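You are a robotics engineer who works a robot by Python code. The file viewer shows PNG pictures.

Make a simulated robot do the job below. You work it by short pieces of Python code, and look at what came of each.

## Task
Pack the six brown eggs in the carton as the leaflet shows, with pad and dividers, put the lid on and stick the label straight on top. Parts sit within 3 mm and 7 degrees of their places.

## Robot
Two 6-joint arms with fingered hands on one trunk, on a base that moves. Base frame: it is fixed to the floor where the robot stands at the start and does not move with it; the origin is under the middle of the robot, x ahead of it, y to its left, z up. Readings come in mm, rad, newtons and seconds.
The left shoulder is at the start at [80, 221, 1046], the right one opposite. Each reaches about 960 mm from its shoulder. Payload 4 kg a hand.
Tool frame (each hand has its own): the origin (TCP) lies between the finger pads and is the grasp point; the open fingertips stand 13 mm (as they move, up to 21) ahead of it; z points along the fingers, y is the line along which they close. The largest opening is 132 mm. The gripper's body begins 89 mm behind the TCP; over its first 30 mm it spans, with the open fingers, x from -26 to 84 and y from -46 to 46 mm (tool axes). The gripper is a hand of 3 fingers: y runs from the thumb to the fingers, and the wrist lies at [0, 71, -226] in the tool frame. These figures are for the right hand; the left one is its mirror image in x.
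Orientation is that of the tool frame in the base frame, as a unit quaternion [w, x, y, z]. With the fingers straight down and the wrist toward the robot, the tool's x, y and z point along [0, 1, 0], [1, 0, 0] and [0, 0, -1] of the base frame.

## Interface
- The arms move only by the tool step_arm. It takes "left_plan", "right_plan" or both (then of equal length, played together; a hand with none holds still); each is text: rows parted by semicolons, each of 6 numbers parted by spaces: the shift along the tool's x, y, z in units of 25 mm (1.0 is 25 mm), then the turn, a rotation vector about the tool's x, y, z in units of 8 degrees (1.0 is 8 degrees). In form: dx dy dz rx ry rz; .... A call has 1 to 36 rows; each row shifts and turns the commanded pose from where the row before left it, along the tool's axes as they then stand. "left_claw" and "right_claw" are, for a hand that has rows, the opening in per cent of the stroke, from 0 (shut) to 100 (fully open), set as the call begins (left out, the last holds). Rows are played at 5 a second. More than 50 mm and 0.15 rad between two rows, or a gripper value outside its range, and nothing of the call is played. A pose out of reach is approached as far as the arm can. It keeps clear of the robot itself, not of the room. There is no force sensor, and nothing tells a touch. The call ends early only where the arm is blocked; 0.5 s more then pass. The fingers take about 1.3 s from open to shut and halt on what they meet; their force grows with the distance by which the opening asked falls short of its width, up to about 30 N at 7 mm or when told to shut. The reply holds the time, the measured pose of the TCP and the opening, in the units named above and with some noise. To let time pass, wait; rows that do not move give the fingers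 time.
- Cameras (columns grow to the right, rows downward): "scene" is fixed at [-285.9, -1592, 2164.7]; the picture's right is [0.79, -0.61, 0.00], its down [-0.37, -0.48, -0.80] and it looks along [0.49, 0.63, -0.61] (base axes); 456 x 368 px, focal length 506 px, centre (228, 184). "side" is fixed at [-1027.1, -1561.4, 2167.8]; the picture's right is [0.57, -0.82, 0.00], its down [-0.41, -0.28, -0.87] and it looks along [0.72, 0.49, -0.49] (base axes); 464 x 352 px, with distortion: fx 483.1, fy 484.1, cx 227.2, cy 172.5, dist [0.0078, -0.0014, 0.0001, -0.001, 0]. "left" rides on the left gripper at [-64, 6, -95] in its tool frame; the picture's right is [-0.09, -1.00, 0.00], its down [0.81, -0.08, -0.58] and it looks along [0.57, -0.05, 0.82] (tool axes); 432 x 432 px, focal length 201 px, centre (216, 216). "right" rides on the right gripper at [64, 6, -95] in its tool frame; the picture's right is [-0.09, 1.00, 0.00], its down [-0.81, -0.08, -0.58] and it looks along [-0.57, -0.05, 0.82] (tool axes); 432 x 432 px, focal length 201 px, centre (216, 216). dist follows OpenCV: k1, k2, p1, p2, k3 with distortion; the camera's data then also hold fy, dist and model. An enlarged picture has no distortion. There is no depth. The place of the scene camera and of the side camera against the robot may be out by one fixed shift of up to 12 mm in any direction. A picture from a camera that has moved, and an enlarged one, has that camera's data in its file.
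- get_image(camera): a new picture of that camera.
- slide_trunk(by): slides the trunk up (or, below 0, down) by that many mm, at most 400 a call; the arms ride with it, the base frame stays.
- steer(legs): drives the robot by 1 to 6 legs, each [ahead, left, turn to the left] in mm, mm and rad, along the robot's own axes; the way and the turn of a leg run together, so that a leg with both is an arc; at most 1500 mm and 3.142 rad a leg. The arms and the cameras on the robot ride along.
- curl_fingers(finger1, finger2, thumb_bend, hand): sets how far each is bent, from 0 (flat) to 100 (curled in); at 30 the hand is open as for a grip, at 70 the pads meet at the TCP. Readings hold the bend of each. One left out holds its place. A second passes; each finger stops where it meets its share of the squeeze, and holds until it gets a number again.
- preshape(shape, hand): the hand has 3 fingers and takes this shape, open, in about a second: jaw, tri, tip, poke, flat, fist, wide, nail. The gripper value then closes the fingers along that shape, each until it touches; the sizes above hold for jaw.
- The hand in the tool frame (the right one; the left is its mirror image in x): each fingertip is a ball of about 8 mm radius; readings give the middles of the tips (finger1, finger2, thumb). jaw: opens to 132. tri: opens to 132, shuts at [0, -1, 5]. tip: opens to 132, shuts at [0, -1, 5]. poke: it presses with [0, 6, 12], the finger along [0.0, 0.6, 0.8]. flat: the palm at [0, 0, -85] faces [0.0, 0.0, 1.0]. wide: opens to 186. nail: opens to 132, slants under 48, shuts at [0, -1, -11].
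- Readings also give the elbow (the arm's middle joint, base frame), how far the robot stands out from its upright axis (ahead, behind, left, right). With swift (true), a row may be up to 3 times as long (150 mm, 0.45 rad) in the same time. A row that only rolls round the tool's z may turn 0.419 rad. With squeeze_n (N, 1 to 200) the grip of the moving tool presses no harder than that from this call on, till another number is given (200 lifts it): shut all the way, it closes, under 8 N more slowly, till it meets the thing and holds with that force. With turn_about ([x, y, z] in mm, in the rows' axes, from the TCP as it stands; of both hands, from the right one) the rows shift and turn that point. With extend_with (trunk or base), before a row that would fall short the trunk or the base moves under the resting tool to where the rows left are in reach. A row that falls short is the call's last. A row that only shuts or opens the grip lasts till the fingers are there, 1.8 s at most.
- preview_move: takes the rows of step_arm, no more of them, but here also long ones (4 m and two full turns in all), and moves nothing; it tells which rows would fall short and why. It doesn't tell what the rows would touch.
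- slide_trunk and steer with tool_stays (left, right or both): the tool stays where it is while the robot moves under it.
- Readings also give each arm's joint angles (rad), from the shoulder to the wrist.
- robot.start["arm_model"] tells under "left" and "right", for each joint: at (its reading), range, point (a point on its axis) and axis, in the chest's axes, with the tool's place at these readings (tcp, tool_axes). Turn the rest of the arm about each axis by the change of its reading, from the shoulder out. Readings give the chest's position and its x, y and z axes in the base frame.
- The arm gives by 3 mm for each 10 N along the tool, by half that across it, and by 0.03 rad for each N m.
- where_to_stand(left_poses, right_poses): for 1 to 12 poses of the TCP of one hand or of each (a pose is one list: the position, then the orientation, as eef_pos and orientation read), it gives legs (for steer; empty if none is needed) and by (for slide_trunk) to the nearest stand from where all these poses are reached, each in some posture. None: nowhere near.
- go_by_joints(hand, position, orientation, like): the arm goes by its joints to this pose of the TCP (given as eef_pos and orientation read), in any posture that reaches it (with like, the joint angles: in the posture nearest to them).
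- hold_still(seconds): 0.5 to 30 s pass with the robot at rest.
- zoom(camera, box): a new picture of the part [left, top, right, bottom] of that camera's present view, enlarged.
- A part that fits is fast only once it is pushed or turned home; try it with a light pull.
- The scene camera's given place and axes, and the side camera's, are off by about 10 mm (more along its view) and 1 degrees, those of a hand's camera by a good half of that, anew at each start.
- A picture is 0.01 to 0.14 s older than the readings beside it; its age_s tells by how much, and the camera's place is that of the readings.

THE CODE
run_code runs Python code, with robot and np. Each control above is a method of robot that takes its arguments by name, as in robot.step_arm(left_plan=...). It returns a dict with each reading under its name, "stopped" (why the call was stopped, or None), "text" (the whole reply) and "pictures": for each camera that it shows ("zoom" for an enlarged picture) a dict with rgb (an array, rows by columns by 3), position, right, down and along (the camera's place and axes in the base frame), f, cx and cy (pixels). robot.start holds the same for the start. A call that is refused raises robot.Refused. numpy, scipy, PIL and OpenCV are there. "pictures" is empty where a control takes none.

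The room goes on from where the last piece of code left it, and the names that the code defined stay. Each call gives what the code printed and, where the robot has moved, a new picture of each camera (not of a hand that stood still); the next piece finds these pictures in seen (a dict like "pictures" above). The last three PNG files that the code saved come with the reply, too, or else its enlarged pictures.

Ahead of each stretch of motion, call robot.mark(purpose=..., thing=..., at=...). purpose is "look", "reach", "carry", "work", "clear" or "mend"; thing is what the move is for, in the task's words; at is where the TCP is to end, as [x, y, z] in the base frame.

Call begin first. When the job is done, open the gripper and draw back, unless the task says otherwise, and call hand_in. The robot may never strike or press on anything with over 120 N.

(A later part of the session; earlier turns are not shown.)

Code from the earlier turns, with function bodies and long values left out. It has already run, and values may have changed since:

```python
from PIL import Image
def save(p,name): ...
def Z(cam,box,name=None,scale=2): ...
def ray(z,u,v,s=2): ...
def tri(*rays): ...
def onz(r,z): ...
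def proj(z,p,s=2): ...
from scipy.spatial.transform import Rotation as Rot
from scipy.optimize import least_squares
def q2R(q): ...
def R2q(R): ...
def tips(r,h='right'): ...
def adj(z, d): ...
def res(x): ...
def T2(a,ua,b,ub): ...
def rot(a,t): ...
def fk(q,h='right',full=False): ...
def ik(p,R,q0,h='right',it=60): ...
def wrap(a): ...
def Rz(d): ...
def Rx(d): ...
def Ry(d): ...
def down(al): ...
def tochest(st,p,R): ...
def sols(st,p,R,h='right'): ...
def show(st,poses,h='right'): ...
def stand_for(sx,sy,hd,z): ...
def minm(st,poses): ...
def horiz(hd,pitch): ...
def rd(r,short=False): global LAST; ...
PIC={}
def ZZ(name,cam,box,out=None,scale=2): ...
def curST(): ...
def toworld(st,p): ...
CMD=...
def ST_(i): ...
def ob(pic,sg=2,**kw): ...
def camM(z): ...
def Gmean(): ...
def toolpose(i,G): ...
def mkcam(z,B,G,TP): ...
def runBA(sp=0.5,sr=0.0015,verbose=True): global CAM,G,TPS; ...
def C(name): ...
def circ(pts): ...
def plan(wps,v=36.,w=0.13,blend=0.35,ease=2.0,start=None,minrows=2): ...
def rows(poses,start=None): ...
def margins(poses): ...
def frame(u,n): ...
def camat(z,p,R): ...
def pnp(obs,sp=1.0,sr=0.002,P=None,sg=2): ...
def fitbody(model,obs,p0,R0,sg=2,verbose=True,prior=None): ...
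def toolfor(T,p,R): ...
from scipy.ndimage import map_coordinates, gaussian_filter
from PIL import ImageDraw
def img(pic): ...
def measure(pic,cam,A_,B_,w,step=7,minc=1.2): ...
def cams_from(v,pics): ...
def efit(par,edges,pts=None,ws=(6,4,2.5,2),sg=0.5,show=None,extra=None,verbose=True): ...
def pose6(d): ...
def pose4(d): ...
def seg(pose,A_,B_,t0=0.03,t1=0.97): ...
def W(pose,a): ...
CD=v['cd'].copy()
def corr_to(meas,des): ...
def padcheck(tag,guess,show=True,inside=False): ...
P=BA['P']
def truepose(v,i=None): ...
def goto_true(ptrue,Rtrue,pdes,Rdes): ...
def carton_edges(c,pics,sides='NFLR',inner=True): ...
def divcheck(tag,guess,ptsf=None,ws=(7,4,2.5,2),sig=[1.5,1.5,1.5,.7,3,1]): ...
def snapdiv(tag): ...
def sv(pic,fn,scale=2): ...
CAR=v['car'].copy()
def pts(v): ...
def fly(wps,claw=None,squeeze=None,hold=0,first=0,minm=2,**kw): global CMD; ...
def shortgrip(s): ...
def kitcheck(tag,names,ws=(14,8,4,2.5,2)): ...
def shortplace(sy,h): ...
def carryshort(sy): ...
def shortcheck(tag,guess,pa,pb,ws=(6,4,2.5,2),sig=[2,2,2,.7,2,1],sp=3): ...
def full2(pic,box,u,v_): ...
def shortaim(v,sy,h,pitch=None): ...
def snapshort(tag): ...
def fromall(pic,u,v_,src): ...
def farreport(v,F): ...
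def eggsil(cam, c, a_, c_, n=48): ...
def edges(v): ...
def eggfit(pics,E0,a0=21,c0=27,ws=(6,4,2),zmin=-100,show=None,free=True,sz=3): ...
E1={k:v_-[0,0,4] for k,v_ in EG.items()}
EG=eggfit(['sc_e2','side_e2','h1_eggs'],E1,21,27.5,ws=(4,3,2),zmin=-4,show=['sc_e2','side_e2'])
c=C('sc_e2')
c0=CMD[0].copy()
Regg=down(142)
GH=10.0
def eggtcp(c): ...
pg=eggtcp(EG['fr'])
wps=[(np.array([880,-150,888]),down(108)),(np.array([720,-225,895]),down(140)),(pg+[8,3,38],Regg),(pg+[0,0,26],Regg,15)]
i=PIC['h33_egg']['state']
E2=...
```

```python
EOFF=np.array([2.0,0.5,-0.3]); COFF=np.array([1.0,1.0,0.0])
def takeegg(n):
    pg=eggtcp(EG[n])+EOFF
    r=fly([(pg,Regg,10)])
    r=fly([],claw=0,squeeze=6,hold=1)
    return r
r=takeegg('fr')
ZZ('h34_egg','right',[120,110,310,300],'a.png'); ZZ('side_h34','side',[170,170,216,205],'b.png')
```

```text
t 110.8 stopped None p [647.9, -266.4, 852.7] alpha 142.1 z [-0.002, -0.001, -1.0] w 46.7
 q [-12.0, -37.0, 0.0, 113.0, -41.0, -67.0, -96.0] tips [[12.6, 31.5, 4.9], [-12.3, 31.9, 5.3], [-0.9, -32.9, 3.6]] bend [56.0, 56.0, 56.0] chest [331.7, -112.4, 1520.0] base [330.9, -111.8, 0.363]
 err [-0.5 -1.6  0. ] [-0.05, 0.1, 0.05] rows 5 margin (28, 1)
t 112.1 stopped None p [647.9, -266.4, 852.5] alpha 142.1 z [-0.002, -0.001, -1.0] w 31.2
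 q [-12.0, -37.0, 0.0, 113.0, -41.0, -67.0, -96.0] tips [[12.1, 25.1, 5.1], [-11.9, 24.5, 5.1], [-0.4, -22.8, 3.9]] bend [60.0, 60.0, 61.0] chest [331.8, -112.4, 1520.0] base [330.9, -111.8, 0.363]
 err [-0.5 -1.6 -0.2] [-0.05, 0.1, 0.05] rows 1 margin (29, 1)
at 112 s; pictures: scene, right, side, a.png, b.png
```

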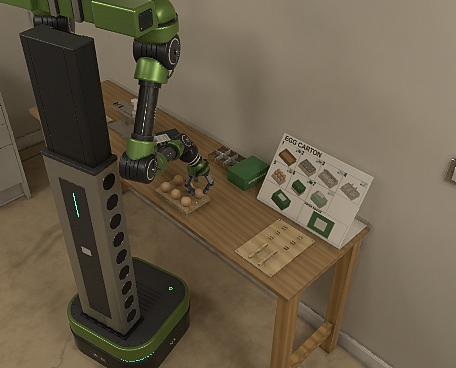

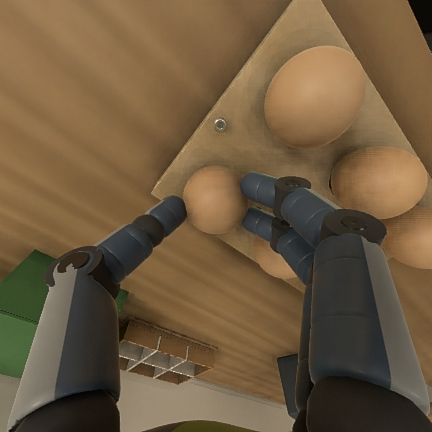

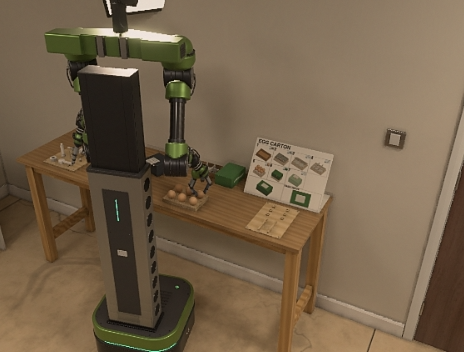

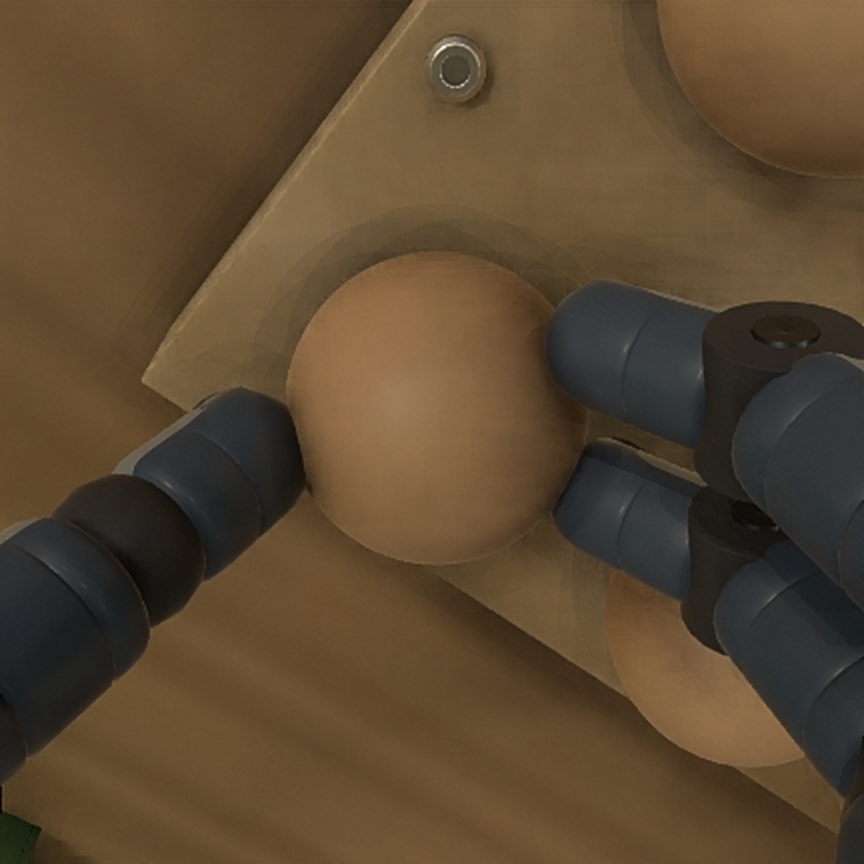

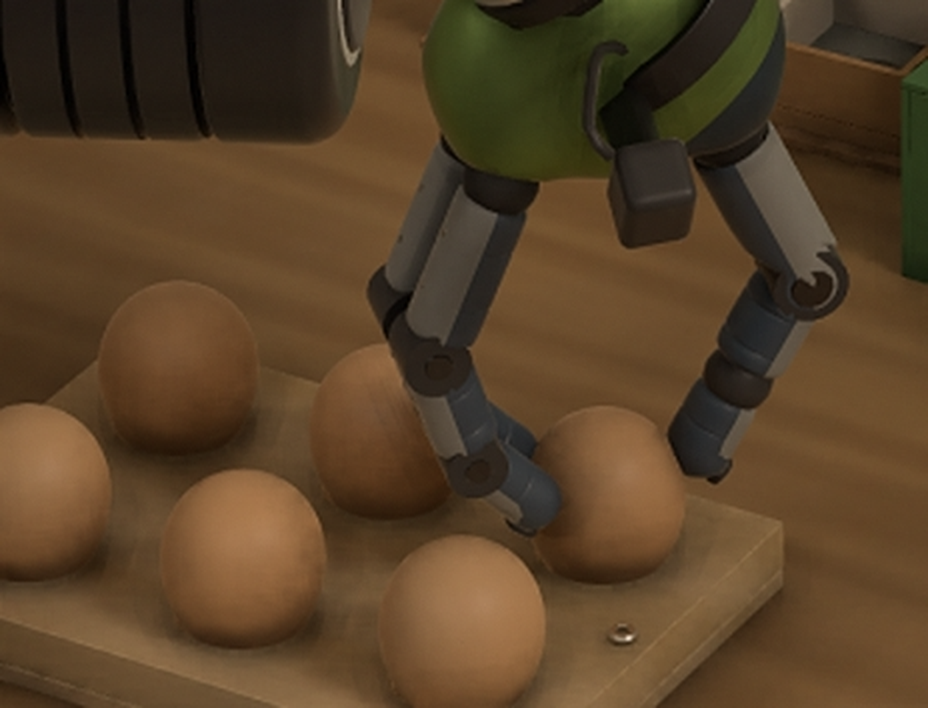

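```python
def cell(n,z): return W(pose4(CAR),({'f':24.2,'n':-24.2}[n[0]],{'l':48.4,'m':0,'r':-48.4}[n[1]],z-CAR[2]))
robot.mark(purpose="carry",thing="egg 1",at=eggtcp(cell('fr',828)).tolist())
r=fly([(CMD[0]+[0,0,8],Regg,4),(CMD[0]+[0,0,32],Regg,10)])
ZZ('h35_egg','right',[120,110,310,300],'a.png'); ZZ('side_h35','side',[170,162,216,197],'b.png'); ZZ('sc_h35','scene',[172,160,226,204],'c.png')
def eggin(pic,show=False):
    i=PIC[pic]['state']; TPS[i]=(CMD[0].copy(),CMD[1].copy())
    g=CMD[0]+CMD[1]@np.array([0,0.85,14.7])
    e=eggfit([pic],{'e':g},21,23.1,ws=(12,6,3,2),free=False,sz=4,show=[pic] if show else None)['e']; t=CMD[1].T@(e-CMD[0]); print('egg in tool',t); return t
eggin('h35_egg',True)
```

```text
t 113.9 stopped None p [647.3, -264.5, 884.2] alpha 142.0 z [-0.002, -0.001, -1.0] w 30.7
 q [-12.0, -39.0, 0.0, 119.0, -40.0, -71.0, -99.0] tips [[11.7, 23.6, 4.5], [-11.9, 24.5, 5.1], [-0.4, -22.8, 3.9]] bend [60.0, 60.0, 61.0] chest [331.7, -112.3, 1520.0] base [330.9, -111.8, 0.363]
 err [-1.1  0.3 -0.5] [-0.05, 0.1, -0.05] rows 7 margin (28, 1)
a,c [21.0, 23.1] n 42 med 0.07195883660143858
egg in tool [-1.4  1.4 15.1]
at 114 s; pictures: scene, right, side, b.png, c.png, a.png
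```

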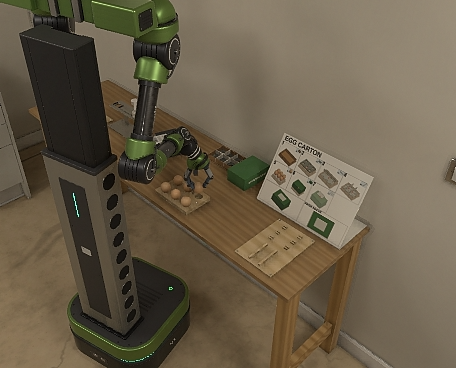

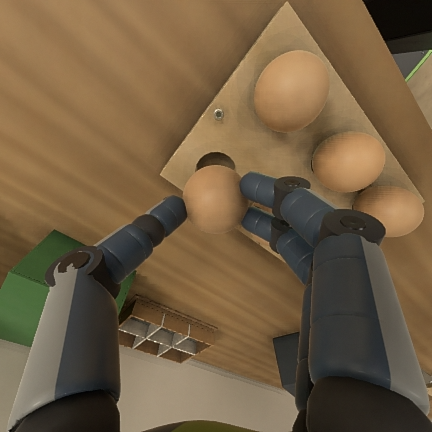

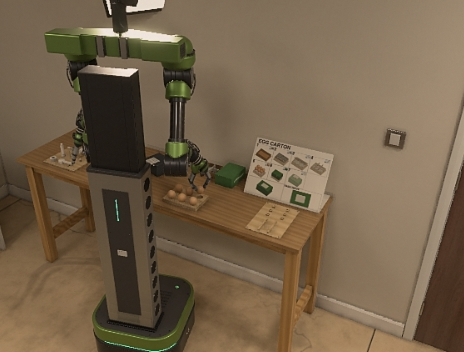

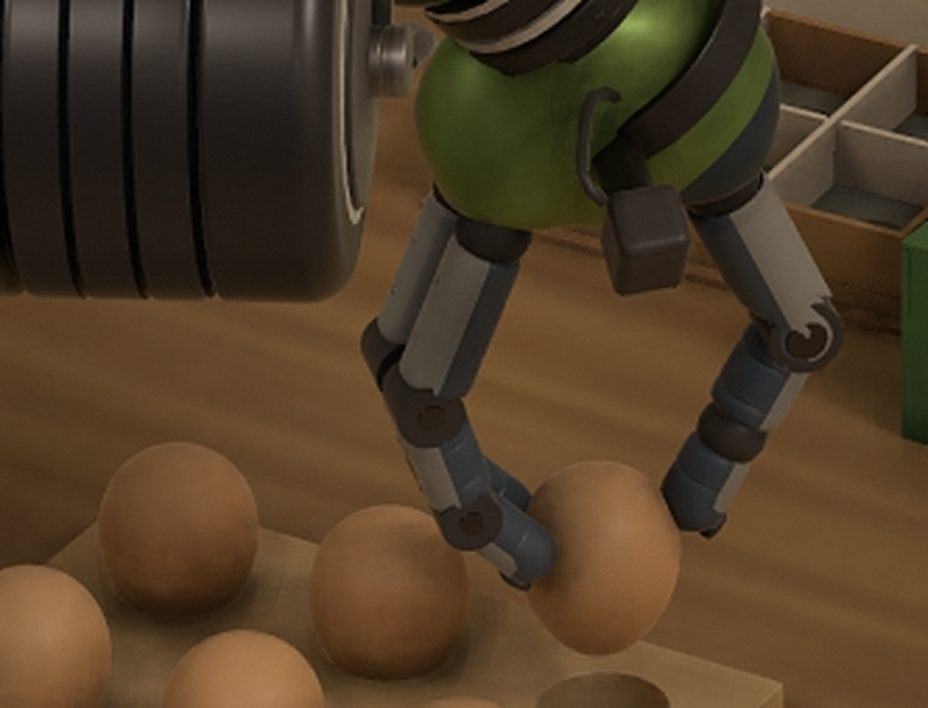

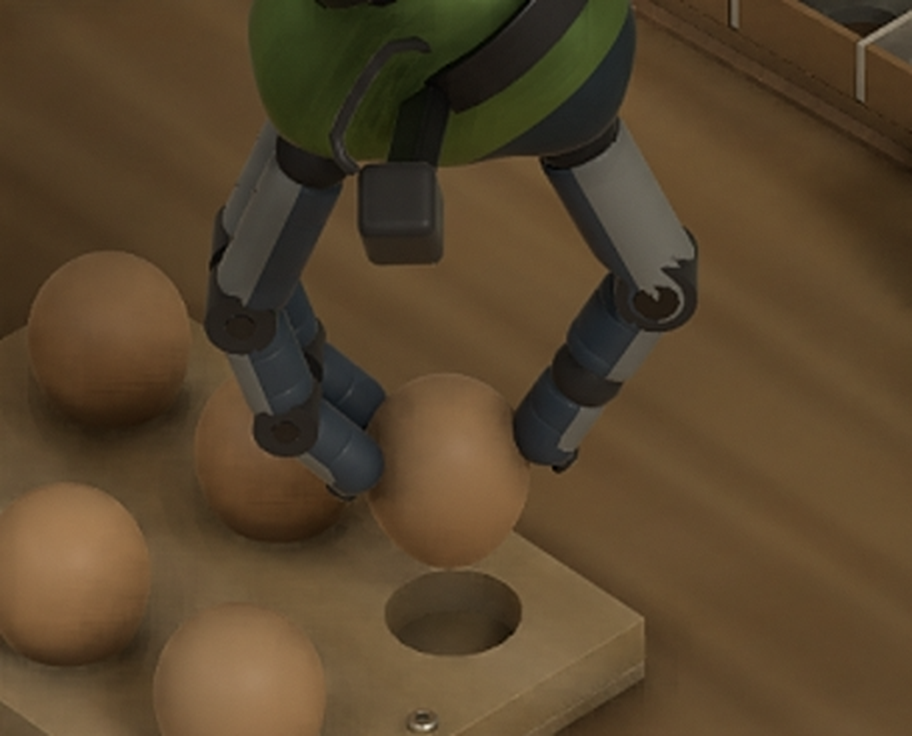

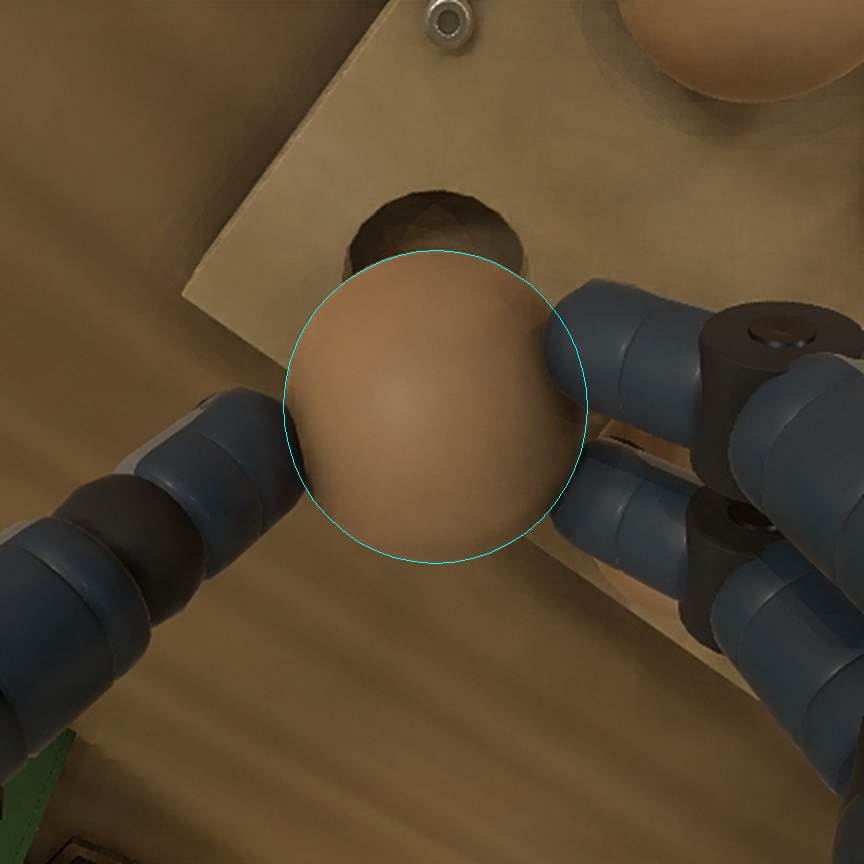

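```python
ec=CMD[0]+CMD[1]@np.array([-1.4,1.4,15.1])-[2.0,0.5,-0.3]
for k,top,bot in (('side_h35',461,655),('sc_h35',373,567)):
    cam=C(k); t_=proj(cam,eggsil(cam,ec,21,23.1))[:,1].min()
    print(k,'top',round(t_),top,[(cl,round(proj(cam,eggsil(cam,ec,21,cl))[:,1].max()+top-t_)) for cl in (30,32,34,36)],bot)
ET=np.array([-1.4,1.4,15.1])
def carryegg(n,zc=852,off=None):
    tgt=cell(n,zc)-Regg@ET+(COFF if off is None else off); ux=Rz(CAR[3])[:,0]
    hi=tgt.copy(); hi[2]=894
    c0=CMD[0].copy(); w=[]
    if c0[2]<870: w=[(c0+[0,0,10],Regg,6),(c0+[0,0,30],Regg,16)]
    s=c0.copy(); s[2]=892
    mid=hi-ux*(hi[0]-800)
    w+=[(s+(mid-s)*0.25,Regg),(mid,Regg),(hi,Regg,28),(tgt,Regg,12)]
    return fly(w)
r=carryegg('fr')
ZZ('h36_egg','right',[120,110,310,300]); ZZ('h36_all','right',[90,10,430,320],'a.png'); ZZ('side_h36','side',[182,142,242,188],'b.png'); ZZ('sc_h36','scene',[200,130,260,178],'c.png')
```

```text
side_h35 top 459 461 [(30, 659), (32, 665), (34, 671), (36, 677)] 655
sc_h35 top 374 373 [(30, 572), (32, 578), (34, 583), (36, 589)] 567
t 117.8 stopped None p [948.7, -157.9, 867.7] alpha 142.1 z [-0.002, -0.001, -1.0] w 30.6
 q [-2.0, 10.0, 0.0, 75.0, -37.0, -69.0, -110.0] tips [[11.2, 22.8, 4.8], [-11.9, 24.5, 5.1], [-0.4, -22.8, 3.9]] bend [61.0, 61.0, 61.0] chest [334.2, -110.9, 1519.1] base [330.9, -111.8, 0.363]
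 err [-0.4 -0.3  0.6] [-0.05, 0.1, 0.05] rows 15 margin (28, 2)
at 118 s; pictures: scene, right, side, a.png, b.png, c.png
```

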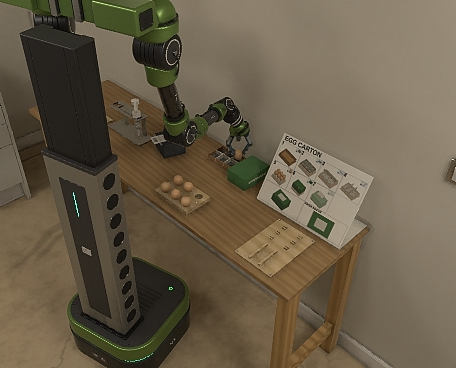

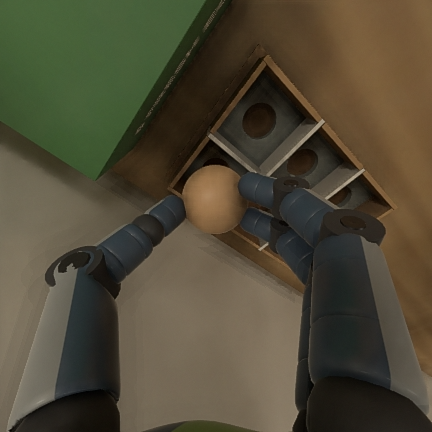

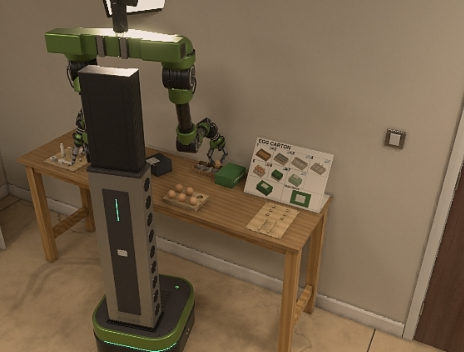

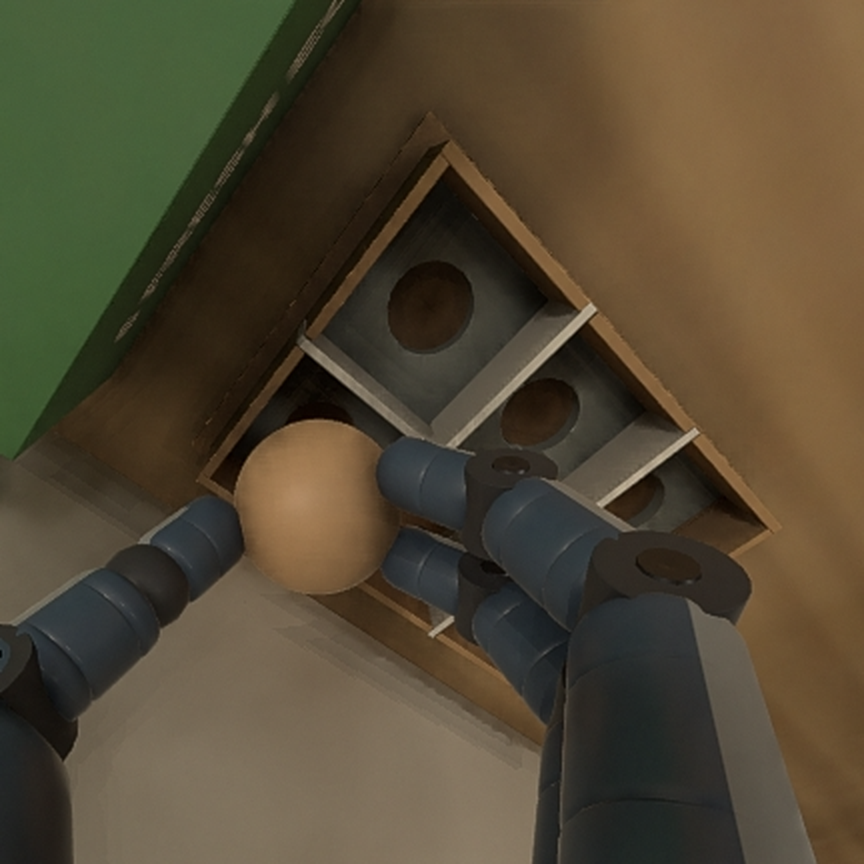

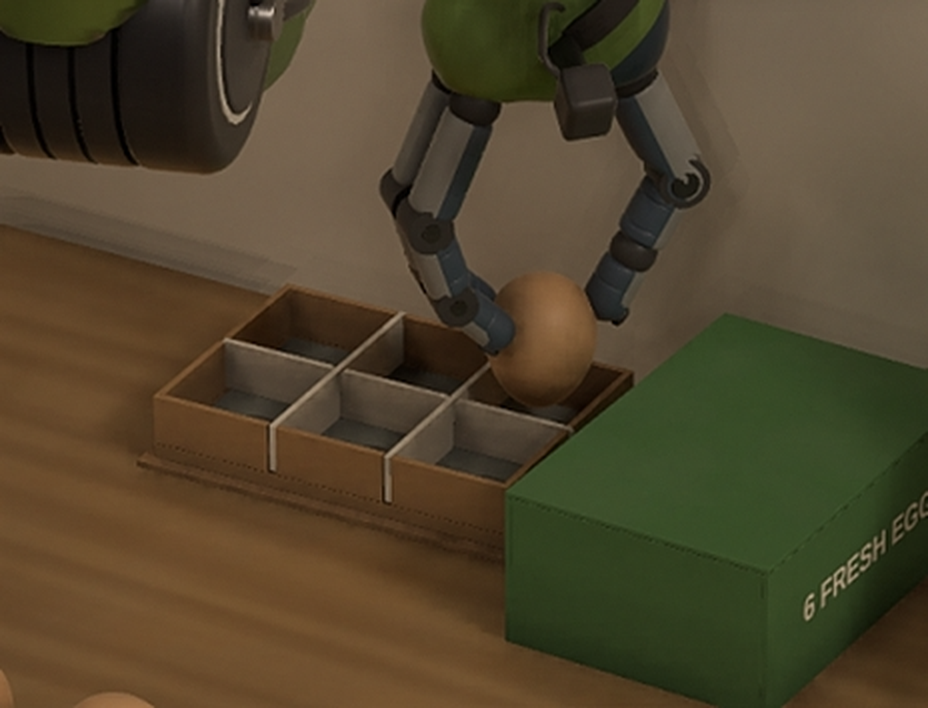

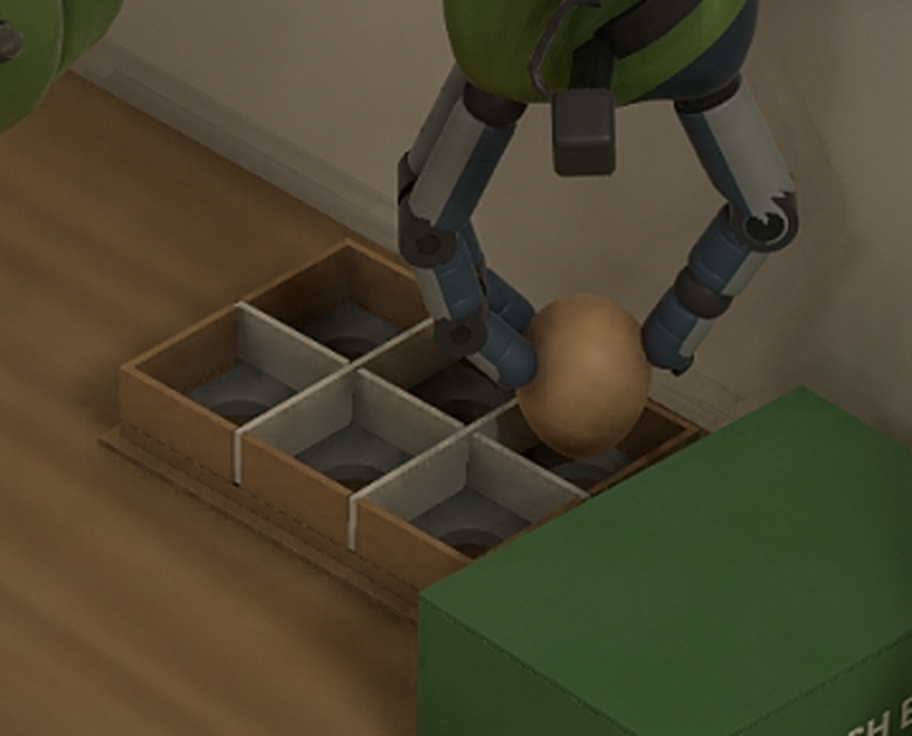

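```python
def ovoid(a_,c_,k,n=61):
    t=np.linspace(-1,1,n); s=np.sin(t*np.pi/2); return a_*np.sqrt(np.clip(1-s*s,0,1))*(1+k*s),c_*s
def ovsup(cam,c,sh,dirs):
    rr,zz=ovoid(*sh); th=np.linspace(0,2*np.pi,72,endpoint=False)
    Pn=np.stack([np.outer(rr,np.cos(th)),np.outer(rr,np.sin(th)),np.outer(zz,np.ones_like(th))],-1).reshape(-1,3)+c
    uv=proj(cam,Pn,1); d=uv@dirs.T; j=d.argmax(0); return uv[j],d.max(0)
DIRS=np.array([[np.cos(t),np.sin(t)] for t in np.linspace(0,2*np.pi,40,endpoint=False)])
def ovfit(groups,sh0,free=True,ws=(5,3,2),show=None,cams=None,sig=(4,4,4)):
    # groups: list of (centre guess,[pics])
    cams=cams or {k:C(k) for g,ps in groups for k in ps}; x=np.r_[sh0,np.concatenate([g for g,ps in groups])]; x0=x.copy()
    for w in ws:
        M=[]
        for j,(g,ps) in enumerate(groups):
            for k in ps:
                I=img(k); uv,_=ovsup(cams[k],x[3+3*j:6+3*j],x[:3],DIRS); m=[]
                for q,nn in enumerate(DIRS):
                    if not(w+3<uv[q][0]<I.shape[1]-w-3 and w+3<uv[q][1]<I.shape[0]-w-3): continue
                    t=np.array([-nn[1],nn[0]]); ss=np.arange(-w-1,w+1.01,0.25); gg=uv[q]+ss[:,None,None]*nn+np.array([-1,0,1.])[None,:,None]*t-0.5
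                    pr=np.stack([map_coordinates(I[...,ch],[gg[...,1],gg[...,0]],order=1).mean(1) for ch in range(3)],1)
                    d=np.linalg.norm(pr[4:]-pr[:-4],axis=1); sc=ss[2:-2]; i_=np.argmax(d)
                    if d[i_]>2 and 0<i_<len(d)-1: m.append((q,uv[q]@nn+sc[i_]))
                M.append((j,k,np.array(m)))
        def f(x):
            r=[]
            for j,k,m in M:
                if len(m): r.append((ovsup(cams[k],x[3+3*j:6+3*j],x[:3],DIRS[m[:,0].astype(int)])[1]-m[:,1])/(0.6 if PIC[k]['cam']=='right' else 0.35))
            return np.concatenate(r+[(x-x0)/np.r_[[2,3,.1] if free else [.001,.001,.0001],np.tile(sig,len(groups))]])
        s=least_squares(f,x,loss='cauchy',x_scale=np.r_[1,1,.03,np.ones(len(x)-3)],diff_step=1e-5,max_nfev=30); x=s.x
    for k,fn in zip(show or [],('a.png','b.png','c.png')):
        im=Image.fromarray(PIC[k]['rgb']); im=im.resize((im.width*2,im.height*2),Image.LANCZOS); dr=ImageDraw.Draw(im)
        for j,(g,ps) in enumerate(groups):
            if k in ps:
                s_=2*ovsup(cams[k],x[3+3*j:6+3*j],x[:3],DIRS)[0]; dr.line([tuple(q) for q in s_]+[tuple(s_[0])],fill=(0,255,255))
        im.save(fn)
    return x[:3],x[3:].reshape(-1,3)
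sh,cs_=ovfit([(ec-[0,0,3],['sc_h35','side_h35']),(cell('fr',849),['sc_h36','side_h36'])],[21,27,0.1],show=['sc_h35','side_h36'])
print(sh.round(3).tolist(),cs_)
rr,zz=ovoid(*sh,n=401); print('widest at',zz[rr.argmax()],rr.max(),'r=12 at',np.interp(12,rr[:150],zz[:150]),'r=18 at',np.interp(18,rr[:190],zz[:190]))
i=PIC['h36_all']['state']; TPS.pop(i,None); a,b,w=CD
def carfit(pics,ptsl,fixed=(),sig=[1.5,1.5,.3,.5],ws=(3,2),hand_edges=None,show=None):
    i=PIC[pics[0]]['state']
    def edges(v):
        c=pose4(v['car']); E=[]
        for k in pics: E+=carton_edges(c,[k],hand_edges or 'NR')
        for k in fixed:
            E.append((k,)+seg(c,(-a,b,0),(a,b,0),0.05,0.44)); E.append((k,)+seg(c,(-a,b,0),(a,b,0),0.56,0.95)); E.append((k,)+seg(c,(-a,b,-1),(-a,b,-24)))
            for t in ((0.37,0.63),(0.70,0.96)): E.append((k,)+seg(c,(-a+w,-b,0),(-a+w,b,0),*t))
        return E
    def pts(v):
        c=pose4(v['car']); return [(k,W(c,x),uv,3) for k,x,uv in ptsl]
    par={'car':(CAR,sig),'st%d'%i:(np.zeros(6),[.2,.2,.2,1.5,1.5,1.5]),'scene':([0.2,0.05],.2),'side':([0.4,0.25],.2)}
    return efit(par,edges,pts if ptsl else None,ws=ws,show=show)
v=carfit(['h36_all'],[('h36_all',(-a,-b,0),(448,140)),('h36_all',(a,-b,0),(196,480)),('h36_all',(-a,b,0),(781,528)),('sc_h36',(-a,b,0),(120,368)),('side_h36',(-a,b,0),(153,397)),('side_h36',(a,-b,0),(634,373)),('sc_h36',(a,b,0),(346,238))],fixed=['sc_h36','side_h36'])
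pt,Rt=truepose(v); print('true-cmd',pt-CMD[0]); CAR=v['car'].copy()
et=eggin('h36_egg'); c=pose4(CAR); print('egg in carton (hand cam)',c[1].T@(pt+Rt@et-c[0]),'fixed cams',c[1].T@(cs_[1]-c[0]))
```

```text
[20.852, 26.221, 0.129] [[ 646.7 -262.3  865.4]
 [ 949.3 -155.2  847.1]]
widest at 3.2863057977425796 21.022736683522332 r=12 at -20.169790545484986 r=18 at -10.77796692508602
  car [918.18, -111.22, 829.43, 7.66] +- [0.39, 0.41, 0.31, 0.14]
  st47 [0.01, -0.03, -0.18, -0.2, 1.07, -0.92] +- [0.19, 0.19, 0.15, 0.46, 0.44, 0.89]
  scene [0.18, 0.13] +- [0.16, 0.19]
  side [0.35, 0.17] +- [0.14, 0.17]
  edges [-0.16, 0.17, -0.31, 0.15, -0.11, 0.15, 0.15, -0.27, 0.21, -0.27, -0.11, 0.18, 0.26, 0.1, 0.04, -0.02, 0.07, -0.06, 0.03, 0.05]
true-cmd [-0.5 -0.6 -0.5]
a,c [21.0, 23.1] n 42 med 0.06442380212718507
egg in tool [-1.2  1.  14.9]
egg in carton (hand cam) [ 24.1 -49.1  22.3] fixed cams [ 25.  -47.7  17.7]
at 118 s; pictures: a.png, b.png
```

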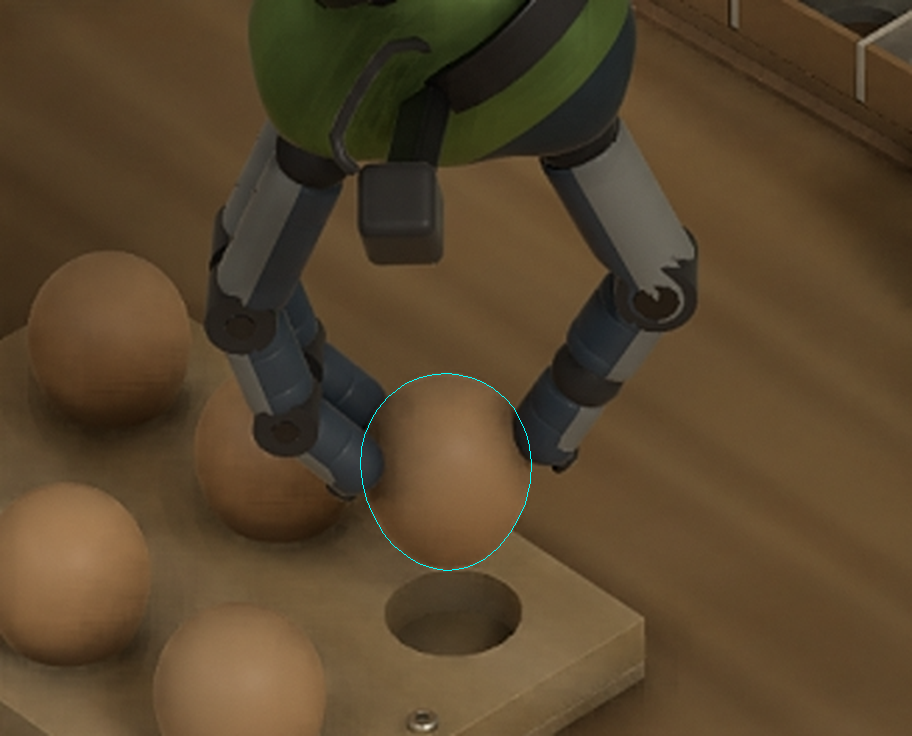

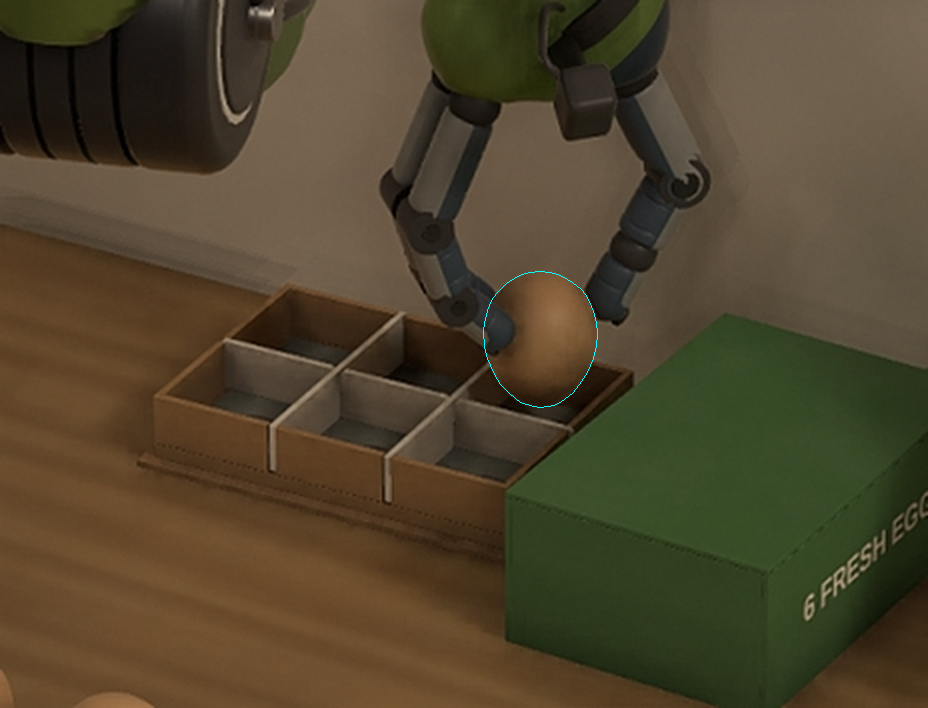

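```python
r=fly([(CMD[0]+[0,0.6,-18.2],Regg,5)],ease=2)
SEAT=CMD[0]-cell('fr',0); print(SEAT)
ZZ('h37_egg','right',[120,110,310,300]); eggin('h37_egg'); ZZ('sc_h37','scene',[200,130,260,178])
c0=CMD[0].copy(); robot.mark(purpose="clear",thing="egg 1",at=(c0+[0,0,38]).tolist())
r=fly([(c0+[0,0,38],Regg,16)],claw=36,first=1,ease=1.5)
ZZ('h38_all','right',[90,10,430,320],'a.png'); ZZ('side_h38','side',[182,142,242,188],'b.png'); ZZ('sc_h38','scene',[200,130,260,178],'c.png')
SH=sh.copy()
for k in ('sc_h37','sc_h38'):
    _,e=ovfit([(cell('fr',829.5),[k])],SH,free=False,sig=(.3,.3,3),ws=(4,2)); print(k,pose4(CAR)[1].T@(e[0]-CAR[:3]))
```

```text
t 119.4 stopped None p [949.1, -157.4, 849.2] alpha 142.1 z [-0.002, -0.001, -1.0] w 30.7
 q [-2.0, 11.0, 0.0, 71.0, -38.0, -66.0, -108.0] tips [[11.2, 22.8, 4.8], [-11.2, 23.6, 4.9], [-0.4, -22.8, 3.9]] bend [61.0, 61.0, 61.0] chest [333.7, -110.9, 1519.2] base [330.9, -111.8, 0.363]
 err [-0.  -0.4  0.3] [-0.05, 0.1, 0.05] rows 6 margin (47, 4)
[  0.5  -1.  848.9]
a,c [21.0, 23.1] n 39 med 0.059087964961146655
egg in tool [-1.1  1.  14.3]
t 121.7 stopped None p [947.9, -156.2, 886.4] alpha 142.1 z [-0.002, -0.001, -1.0] w 48.2
 q [-3.0, 10.0, 0.0, 79.0, -37.0, -71.0, -112.0] tips [[12.6, 31.1, 5.1], [-12.5, 31.7, 5.0], [-0.6, -32.2, 3.8]] bend [56.0, 56.0, 55.0] chest [334.1, -110.9, 1519.1] base [330.9, -111.8, 0.363]
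 err [-1.2  0.8 -0.5] [-0.05, 0.1, 0.05] rows 5 margin (44, 4)
sc_h37 [ 24.  -48.1   1.6]
sc_h38 [ 24.1 -49.8   0. ]
at 122 s; pictures: scene, right, side, a.png, b.png, c.png
```

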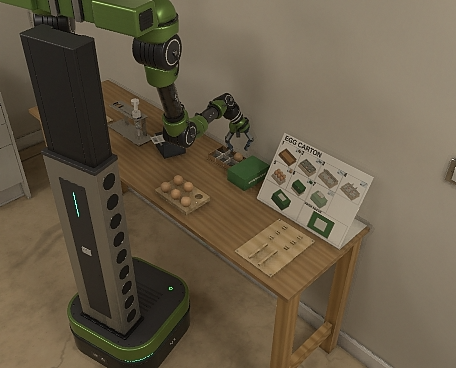

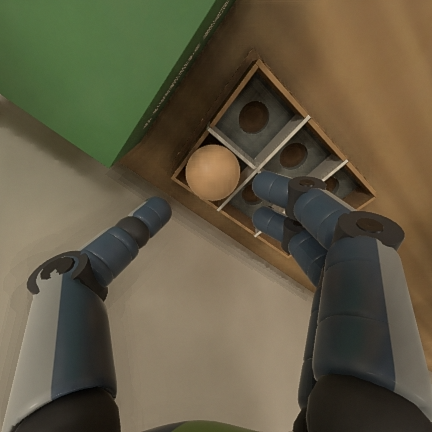

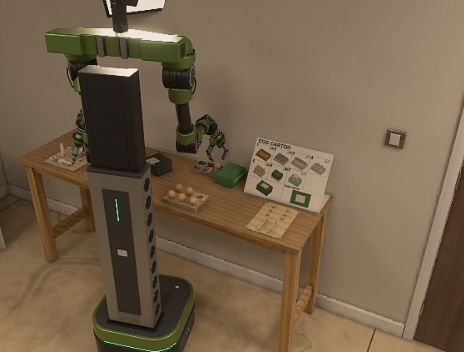

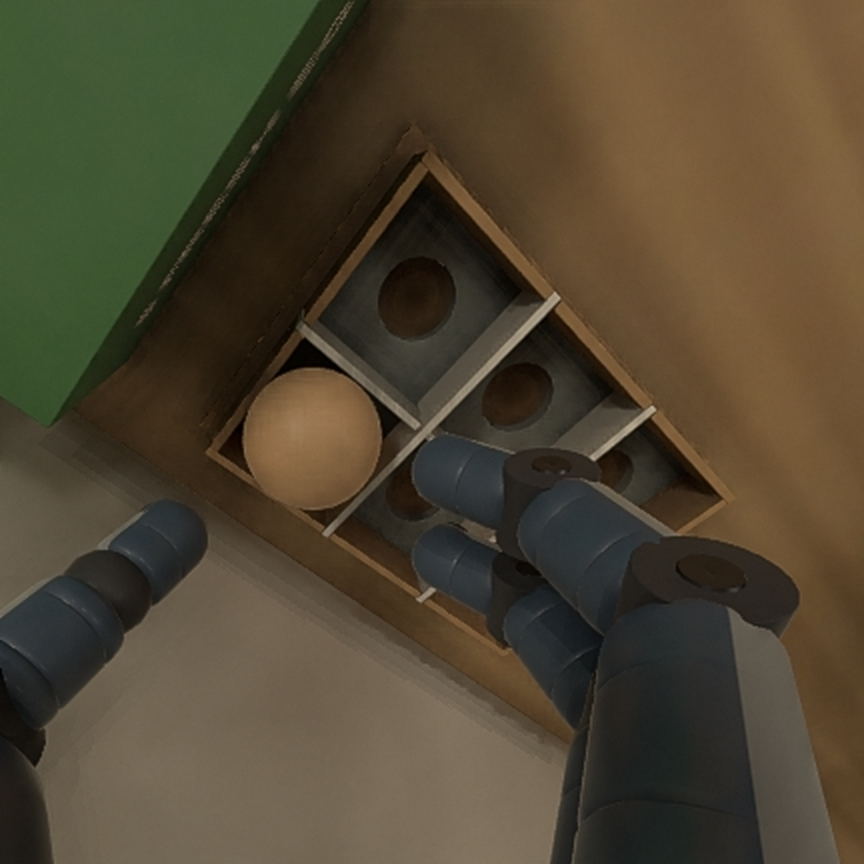

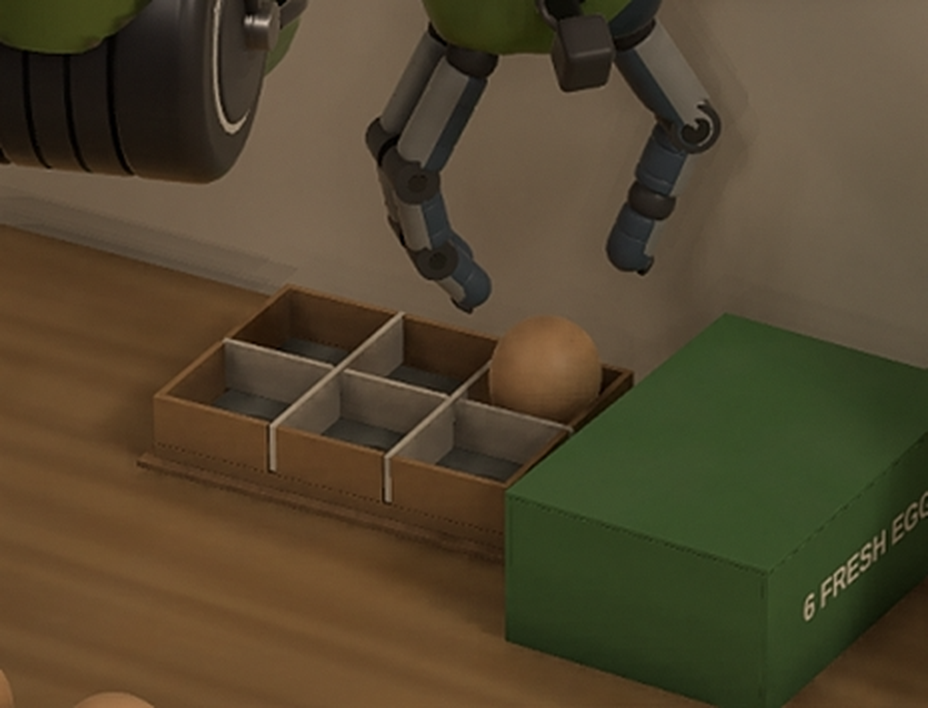

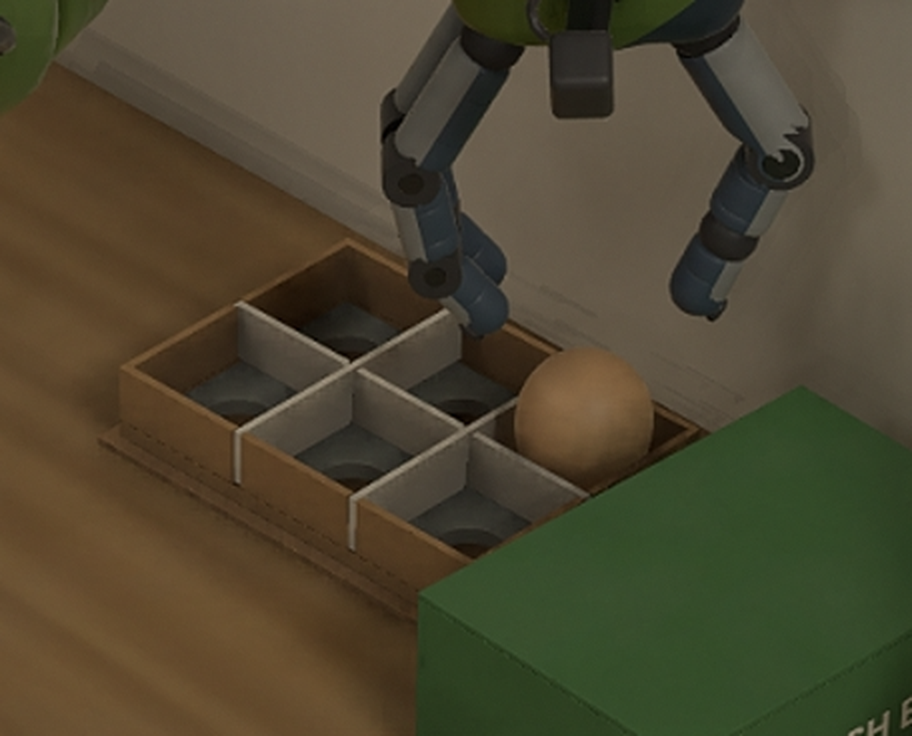

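```python
v32=carfit(['h32_all'],[('h32_all',(-a,-b,0),(66,137)),('h32_all',(-a,b,0),(795,87)),('h32_all',(a,b,0),(661,490))],sig=[.3,.3,.3,.1],hand_edges='N')
cam=cams_from(v32,['h32_all'])['h32_all']; c=pose4(v32['car'])
def holefit(pic,cam,c,xy,zp=-20.9):
    I=img(pic); cen=np.array(xy,float)
    for w_ in (5,2.5):
        th=np.linspace(0,2*np.pi,36,endpoint=False); Pn=np.array([W(c,(cen[0]+12*np.cos(t),cen[1]+12*np.sin(t),zp)) for t in th]); uv=proj(cam,Pn,1); out=[]
        for q in range(36):
            t=uv[(q+1)%36]-uv[q-1]; t/=np.linalg.norm(t); nn=np.array([-t[1],t[0]]); nn*=np.sign(nn@(uv[q]-uv.mean(0)))
            ss=np.arange(-w_-1,w_+1.01,0.25); gg=uv[q]+ss[:,None]*nn-0.5; pr=map_coordinates(I[...,1],[gg[:,1],gg[:,0]],order=1); d=pr[4:]-pr[:-4]; j=np.argmax(d*(1+0.05*ss[2:-2]))
            out.append(c[1].T@(onz(ray(cam,*(uv[q]+nn*ss[2:-2][j]),s=1),c[0][2]+zp)-c[0]))
        o=np.array(out); s=least_squares(lambda x:np.linalg.norm(o[:,:2]-x,axis=1)-12,cen,loss='cauchy',f_scale=0.15); cen=s.x
    return cen
for xy in [(-24.2,-48.4),(-24.2,0),(-24.2,48.4),(24.2,-48.4)]: print(xy,(holefit('h32_all',cam,c,xy)-xy).round(2).tolist())
v38=carfit(['h38_all'],[('h38_all',(-a,-b,0),(428,150)),('h38_all',(a,-b,0),(206,452)),('h38_all',(-a,b,0),(735,498))],sig=[.3,.3,.3,.1])
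cam=cams_from(v38,['h38_all'])['h38_all']; c=pose4(v38['car'])
for xy in [(-24.2,-48.4),(-24.2,0)]: print(xy,(holefit('h38_all',cam,c,xy)-xy).round(2).tolist())
_,e=ovfit([(cell('fr',829.5),['h38_all'])],SH,free=False,sig=(3,3,.3),ws=(5,3,2),cams={'h38_all':cam}); print(c[1].T@(e[0]-c[0]))
```

```text
car [918.2, -111.24, 829.45, 7.68] +- [0.3, 0.3, 0.3, 0.09]
  st42 [0.01, 0.02, -0.06, -0.41, 0.32, -0.38] +- [0.2, 0.2, 0.1, 0.32, 0.56, 0.72]
  scene [0.2, 0.05] +- [0.2, 0.2]
  side [0.4, 0.25] +- [0.2, 0.2]
  edges [-0.09, 0.08, -0.09, 0.08, -0.08, 0.1]
(-24.2, -48.4) [-0.42, -1.12]
(-24.2, 0) [-0.42, -0.61]
(-24.2, 48.4) [-0.39, -0.25]
(24.2, -48.4) [-0.01, -1.03]
  car [918.2, -111.23, 829.44, 7.69] +- [0.3, 0.29, 0.3, 0.1]
  st49 [-0.01, -0.02, -0.1, -0.48, 0.08, -0.09] +- [0.19, 0.19, 0.11, 0.39, 0.36, 0.93]
  scene [0.2, 0.05] +- [0.2, 0.2]
  side [0.4, 0.25] +- [0.2, 0.2]
  edges [-0.12, 0.12, -0.1, 0.09, -0.17, 0.11, 0.18, -0.27, 0.18, -0.3]
(-24.2, -48.4) [-0.52, -0.16]
(-24.2, 0) [-0.51, 0.11]
[ 22.9 -51.3   1. ]
at 122 s; pictures: none, as the robot has not moved
```

```python
ZZ('h38_egg','right',[160,120,260,220]); ZZ('sc_h38b','scene',[222,145,256,172]); ZZ('side_h38b','side',[203,157,233,180])
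def ovsup(cam,c,sh,dirs,tilt=(0,0)):
    rr,zz=ovoid(*sh); th=np.linspace(0,2*np.pi,120,endpoint=False)
    Pn=np.stack([np.outer(rr,np.cos(th)),np.outer(rr,np.sin(th)),np.outer(zz,np.ones_like(th))],-1).reshape(-1,3)
    Pn=Pn@Rot.from_rotvec(np.radians([-tilt[1],tilt[0],0])).as_matrix().T+c
    uv=proj(cam,Pn,1); d=uv@dirs.T; j=d.argmax(0); return uv[j],d.max(0),Pn[j]
def eggpose(g,pics,cams,sh,zmin=830,ws=(9,5,3,2),show=None,ts=4,zs=1.5):
    x=np.r_[g,0,0]; x0=x.copy()
    for w_ in ws:
        M=[]
        for k in pics:
            I=img(k); uv,_,P3=ovsup(cams[k],x[:3],sh,DIRS,x[3:]); m=[]; w=w_*min(1,cams[k]['f']/np.linalg.norm(cams[k]['position']-g)/4+0.3)
            for q,nn in enumerate(DIRS):
                if P3[q][2]<zmin-(8 if PIC[k]['cam']=='right' else 0) or not(w+3<uv[q][0]<I.shape[1]-w-3 and w+3<uv[q][1]<I.shape[0]-w-3): continue
                t=np.array([-nn[1],nn[0]]); ss=np.arange(-w-1,w+1.01,0.25); gg=uv[q]+ss[:,None,None]*nn+np.array([-1,0,1.])[None,:,None]*t-0.5
                pr=np.stack([map_coordinates(I[...,ch],[gg[...,1],gg[...,0]],order=1).mean(1) for ch in range(3)],1)
                d=np.linalg.norm(pr[4:]-pr[:-4],axis=1); sc=ss[2:-2]; i_=np.argmax(d)
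                if d[i_]>1.5 and 0<i_<len(d)-1: m.append((q,uv[q]@nn+sc[i_]))
            M.append((k,np.array(m)))
        def f(x):
            r=[(ovsup(cams[k],x[:3],sh,DIRS[m[:,0].astype(int)],x[3:])[1]-m[:,1])/0.6 for k,m in M if len(m)]
            return np.concatenate(r+[(x-x0)/np.array([4,4,zs,ts,ts])])
        s=least_squares(f,x,loss='cauchy',diff_step=None,max_nfev=30); x=s.x
    sd=np.sqrt(np.diag(np.linalg.inv(s.jac.T@s.jac)))
    for k,fn in zip(show or [],('a.png','b.png','c.png')):
        im=Image.fromarray(PIC[k]['rgb']); im=im.resize((im.width*2,im.height*2),Image.LANCZOS); dr=ImageDraw.Draw(im)
        s_=2*ovsup(cams[k],x[:3],sh,DIRS,x[3:])[0]; dr.line([tuple(q) for q in s_]+[tuple(s_[0])],fill=(0,255,255)); im.save(fn)
    return x,sd
pics=['h38_egg','sc_h38b','side_h38b']; cams=cams_from(v38,pics)
x,sd=eggpose(cell('fr',829.5)+[0,-1.5,0],pics,cams,SH,show=pics)
print(c[1].T@(x[:3]-c[0]),x[3:],sd.round(2).tolist())
```

```text
[ 22.9 -50.9   2.4] [ -6.7 -12.4] [0.1, 0.13, 0.15, 1.65, 1.89]
at 122 s; pictures: a.png, b.png, c.png
```

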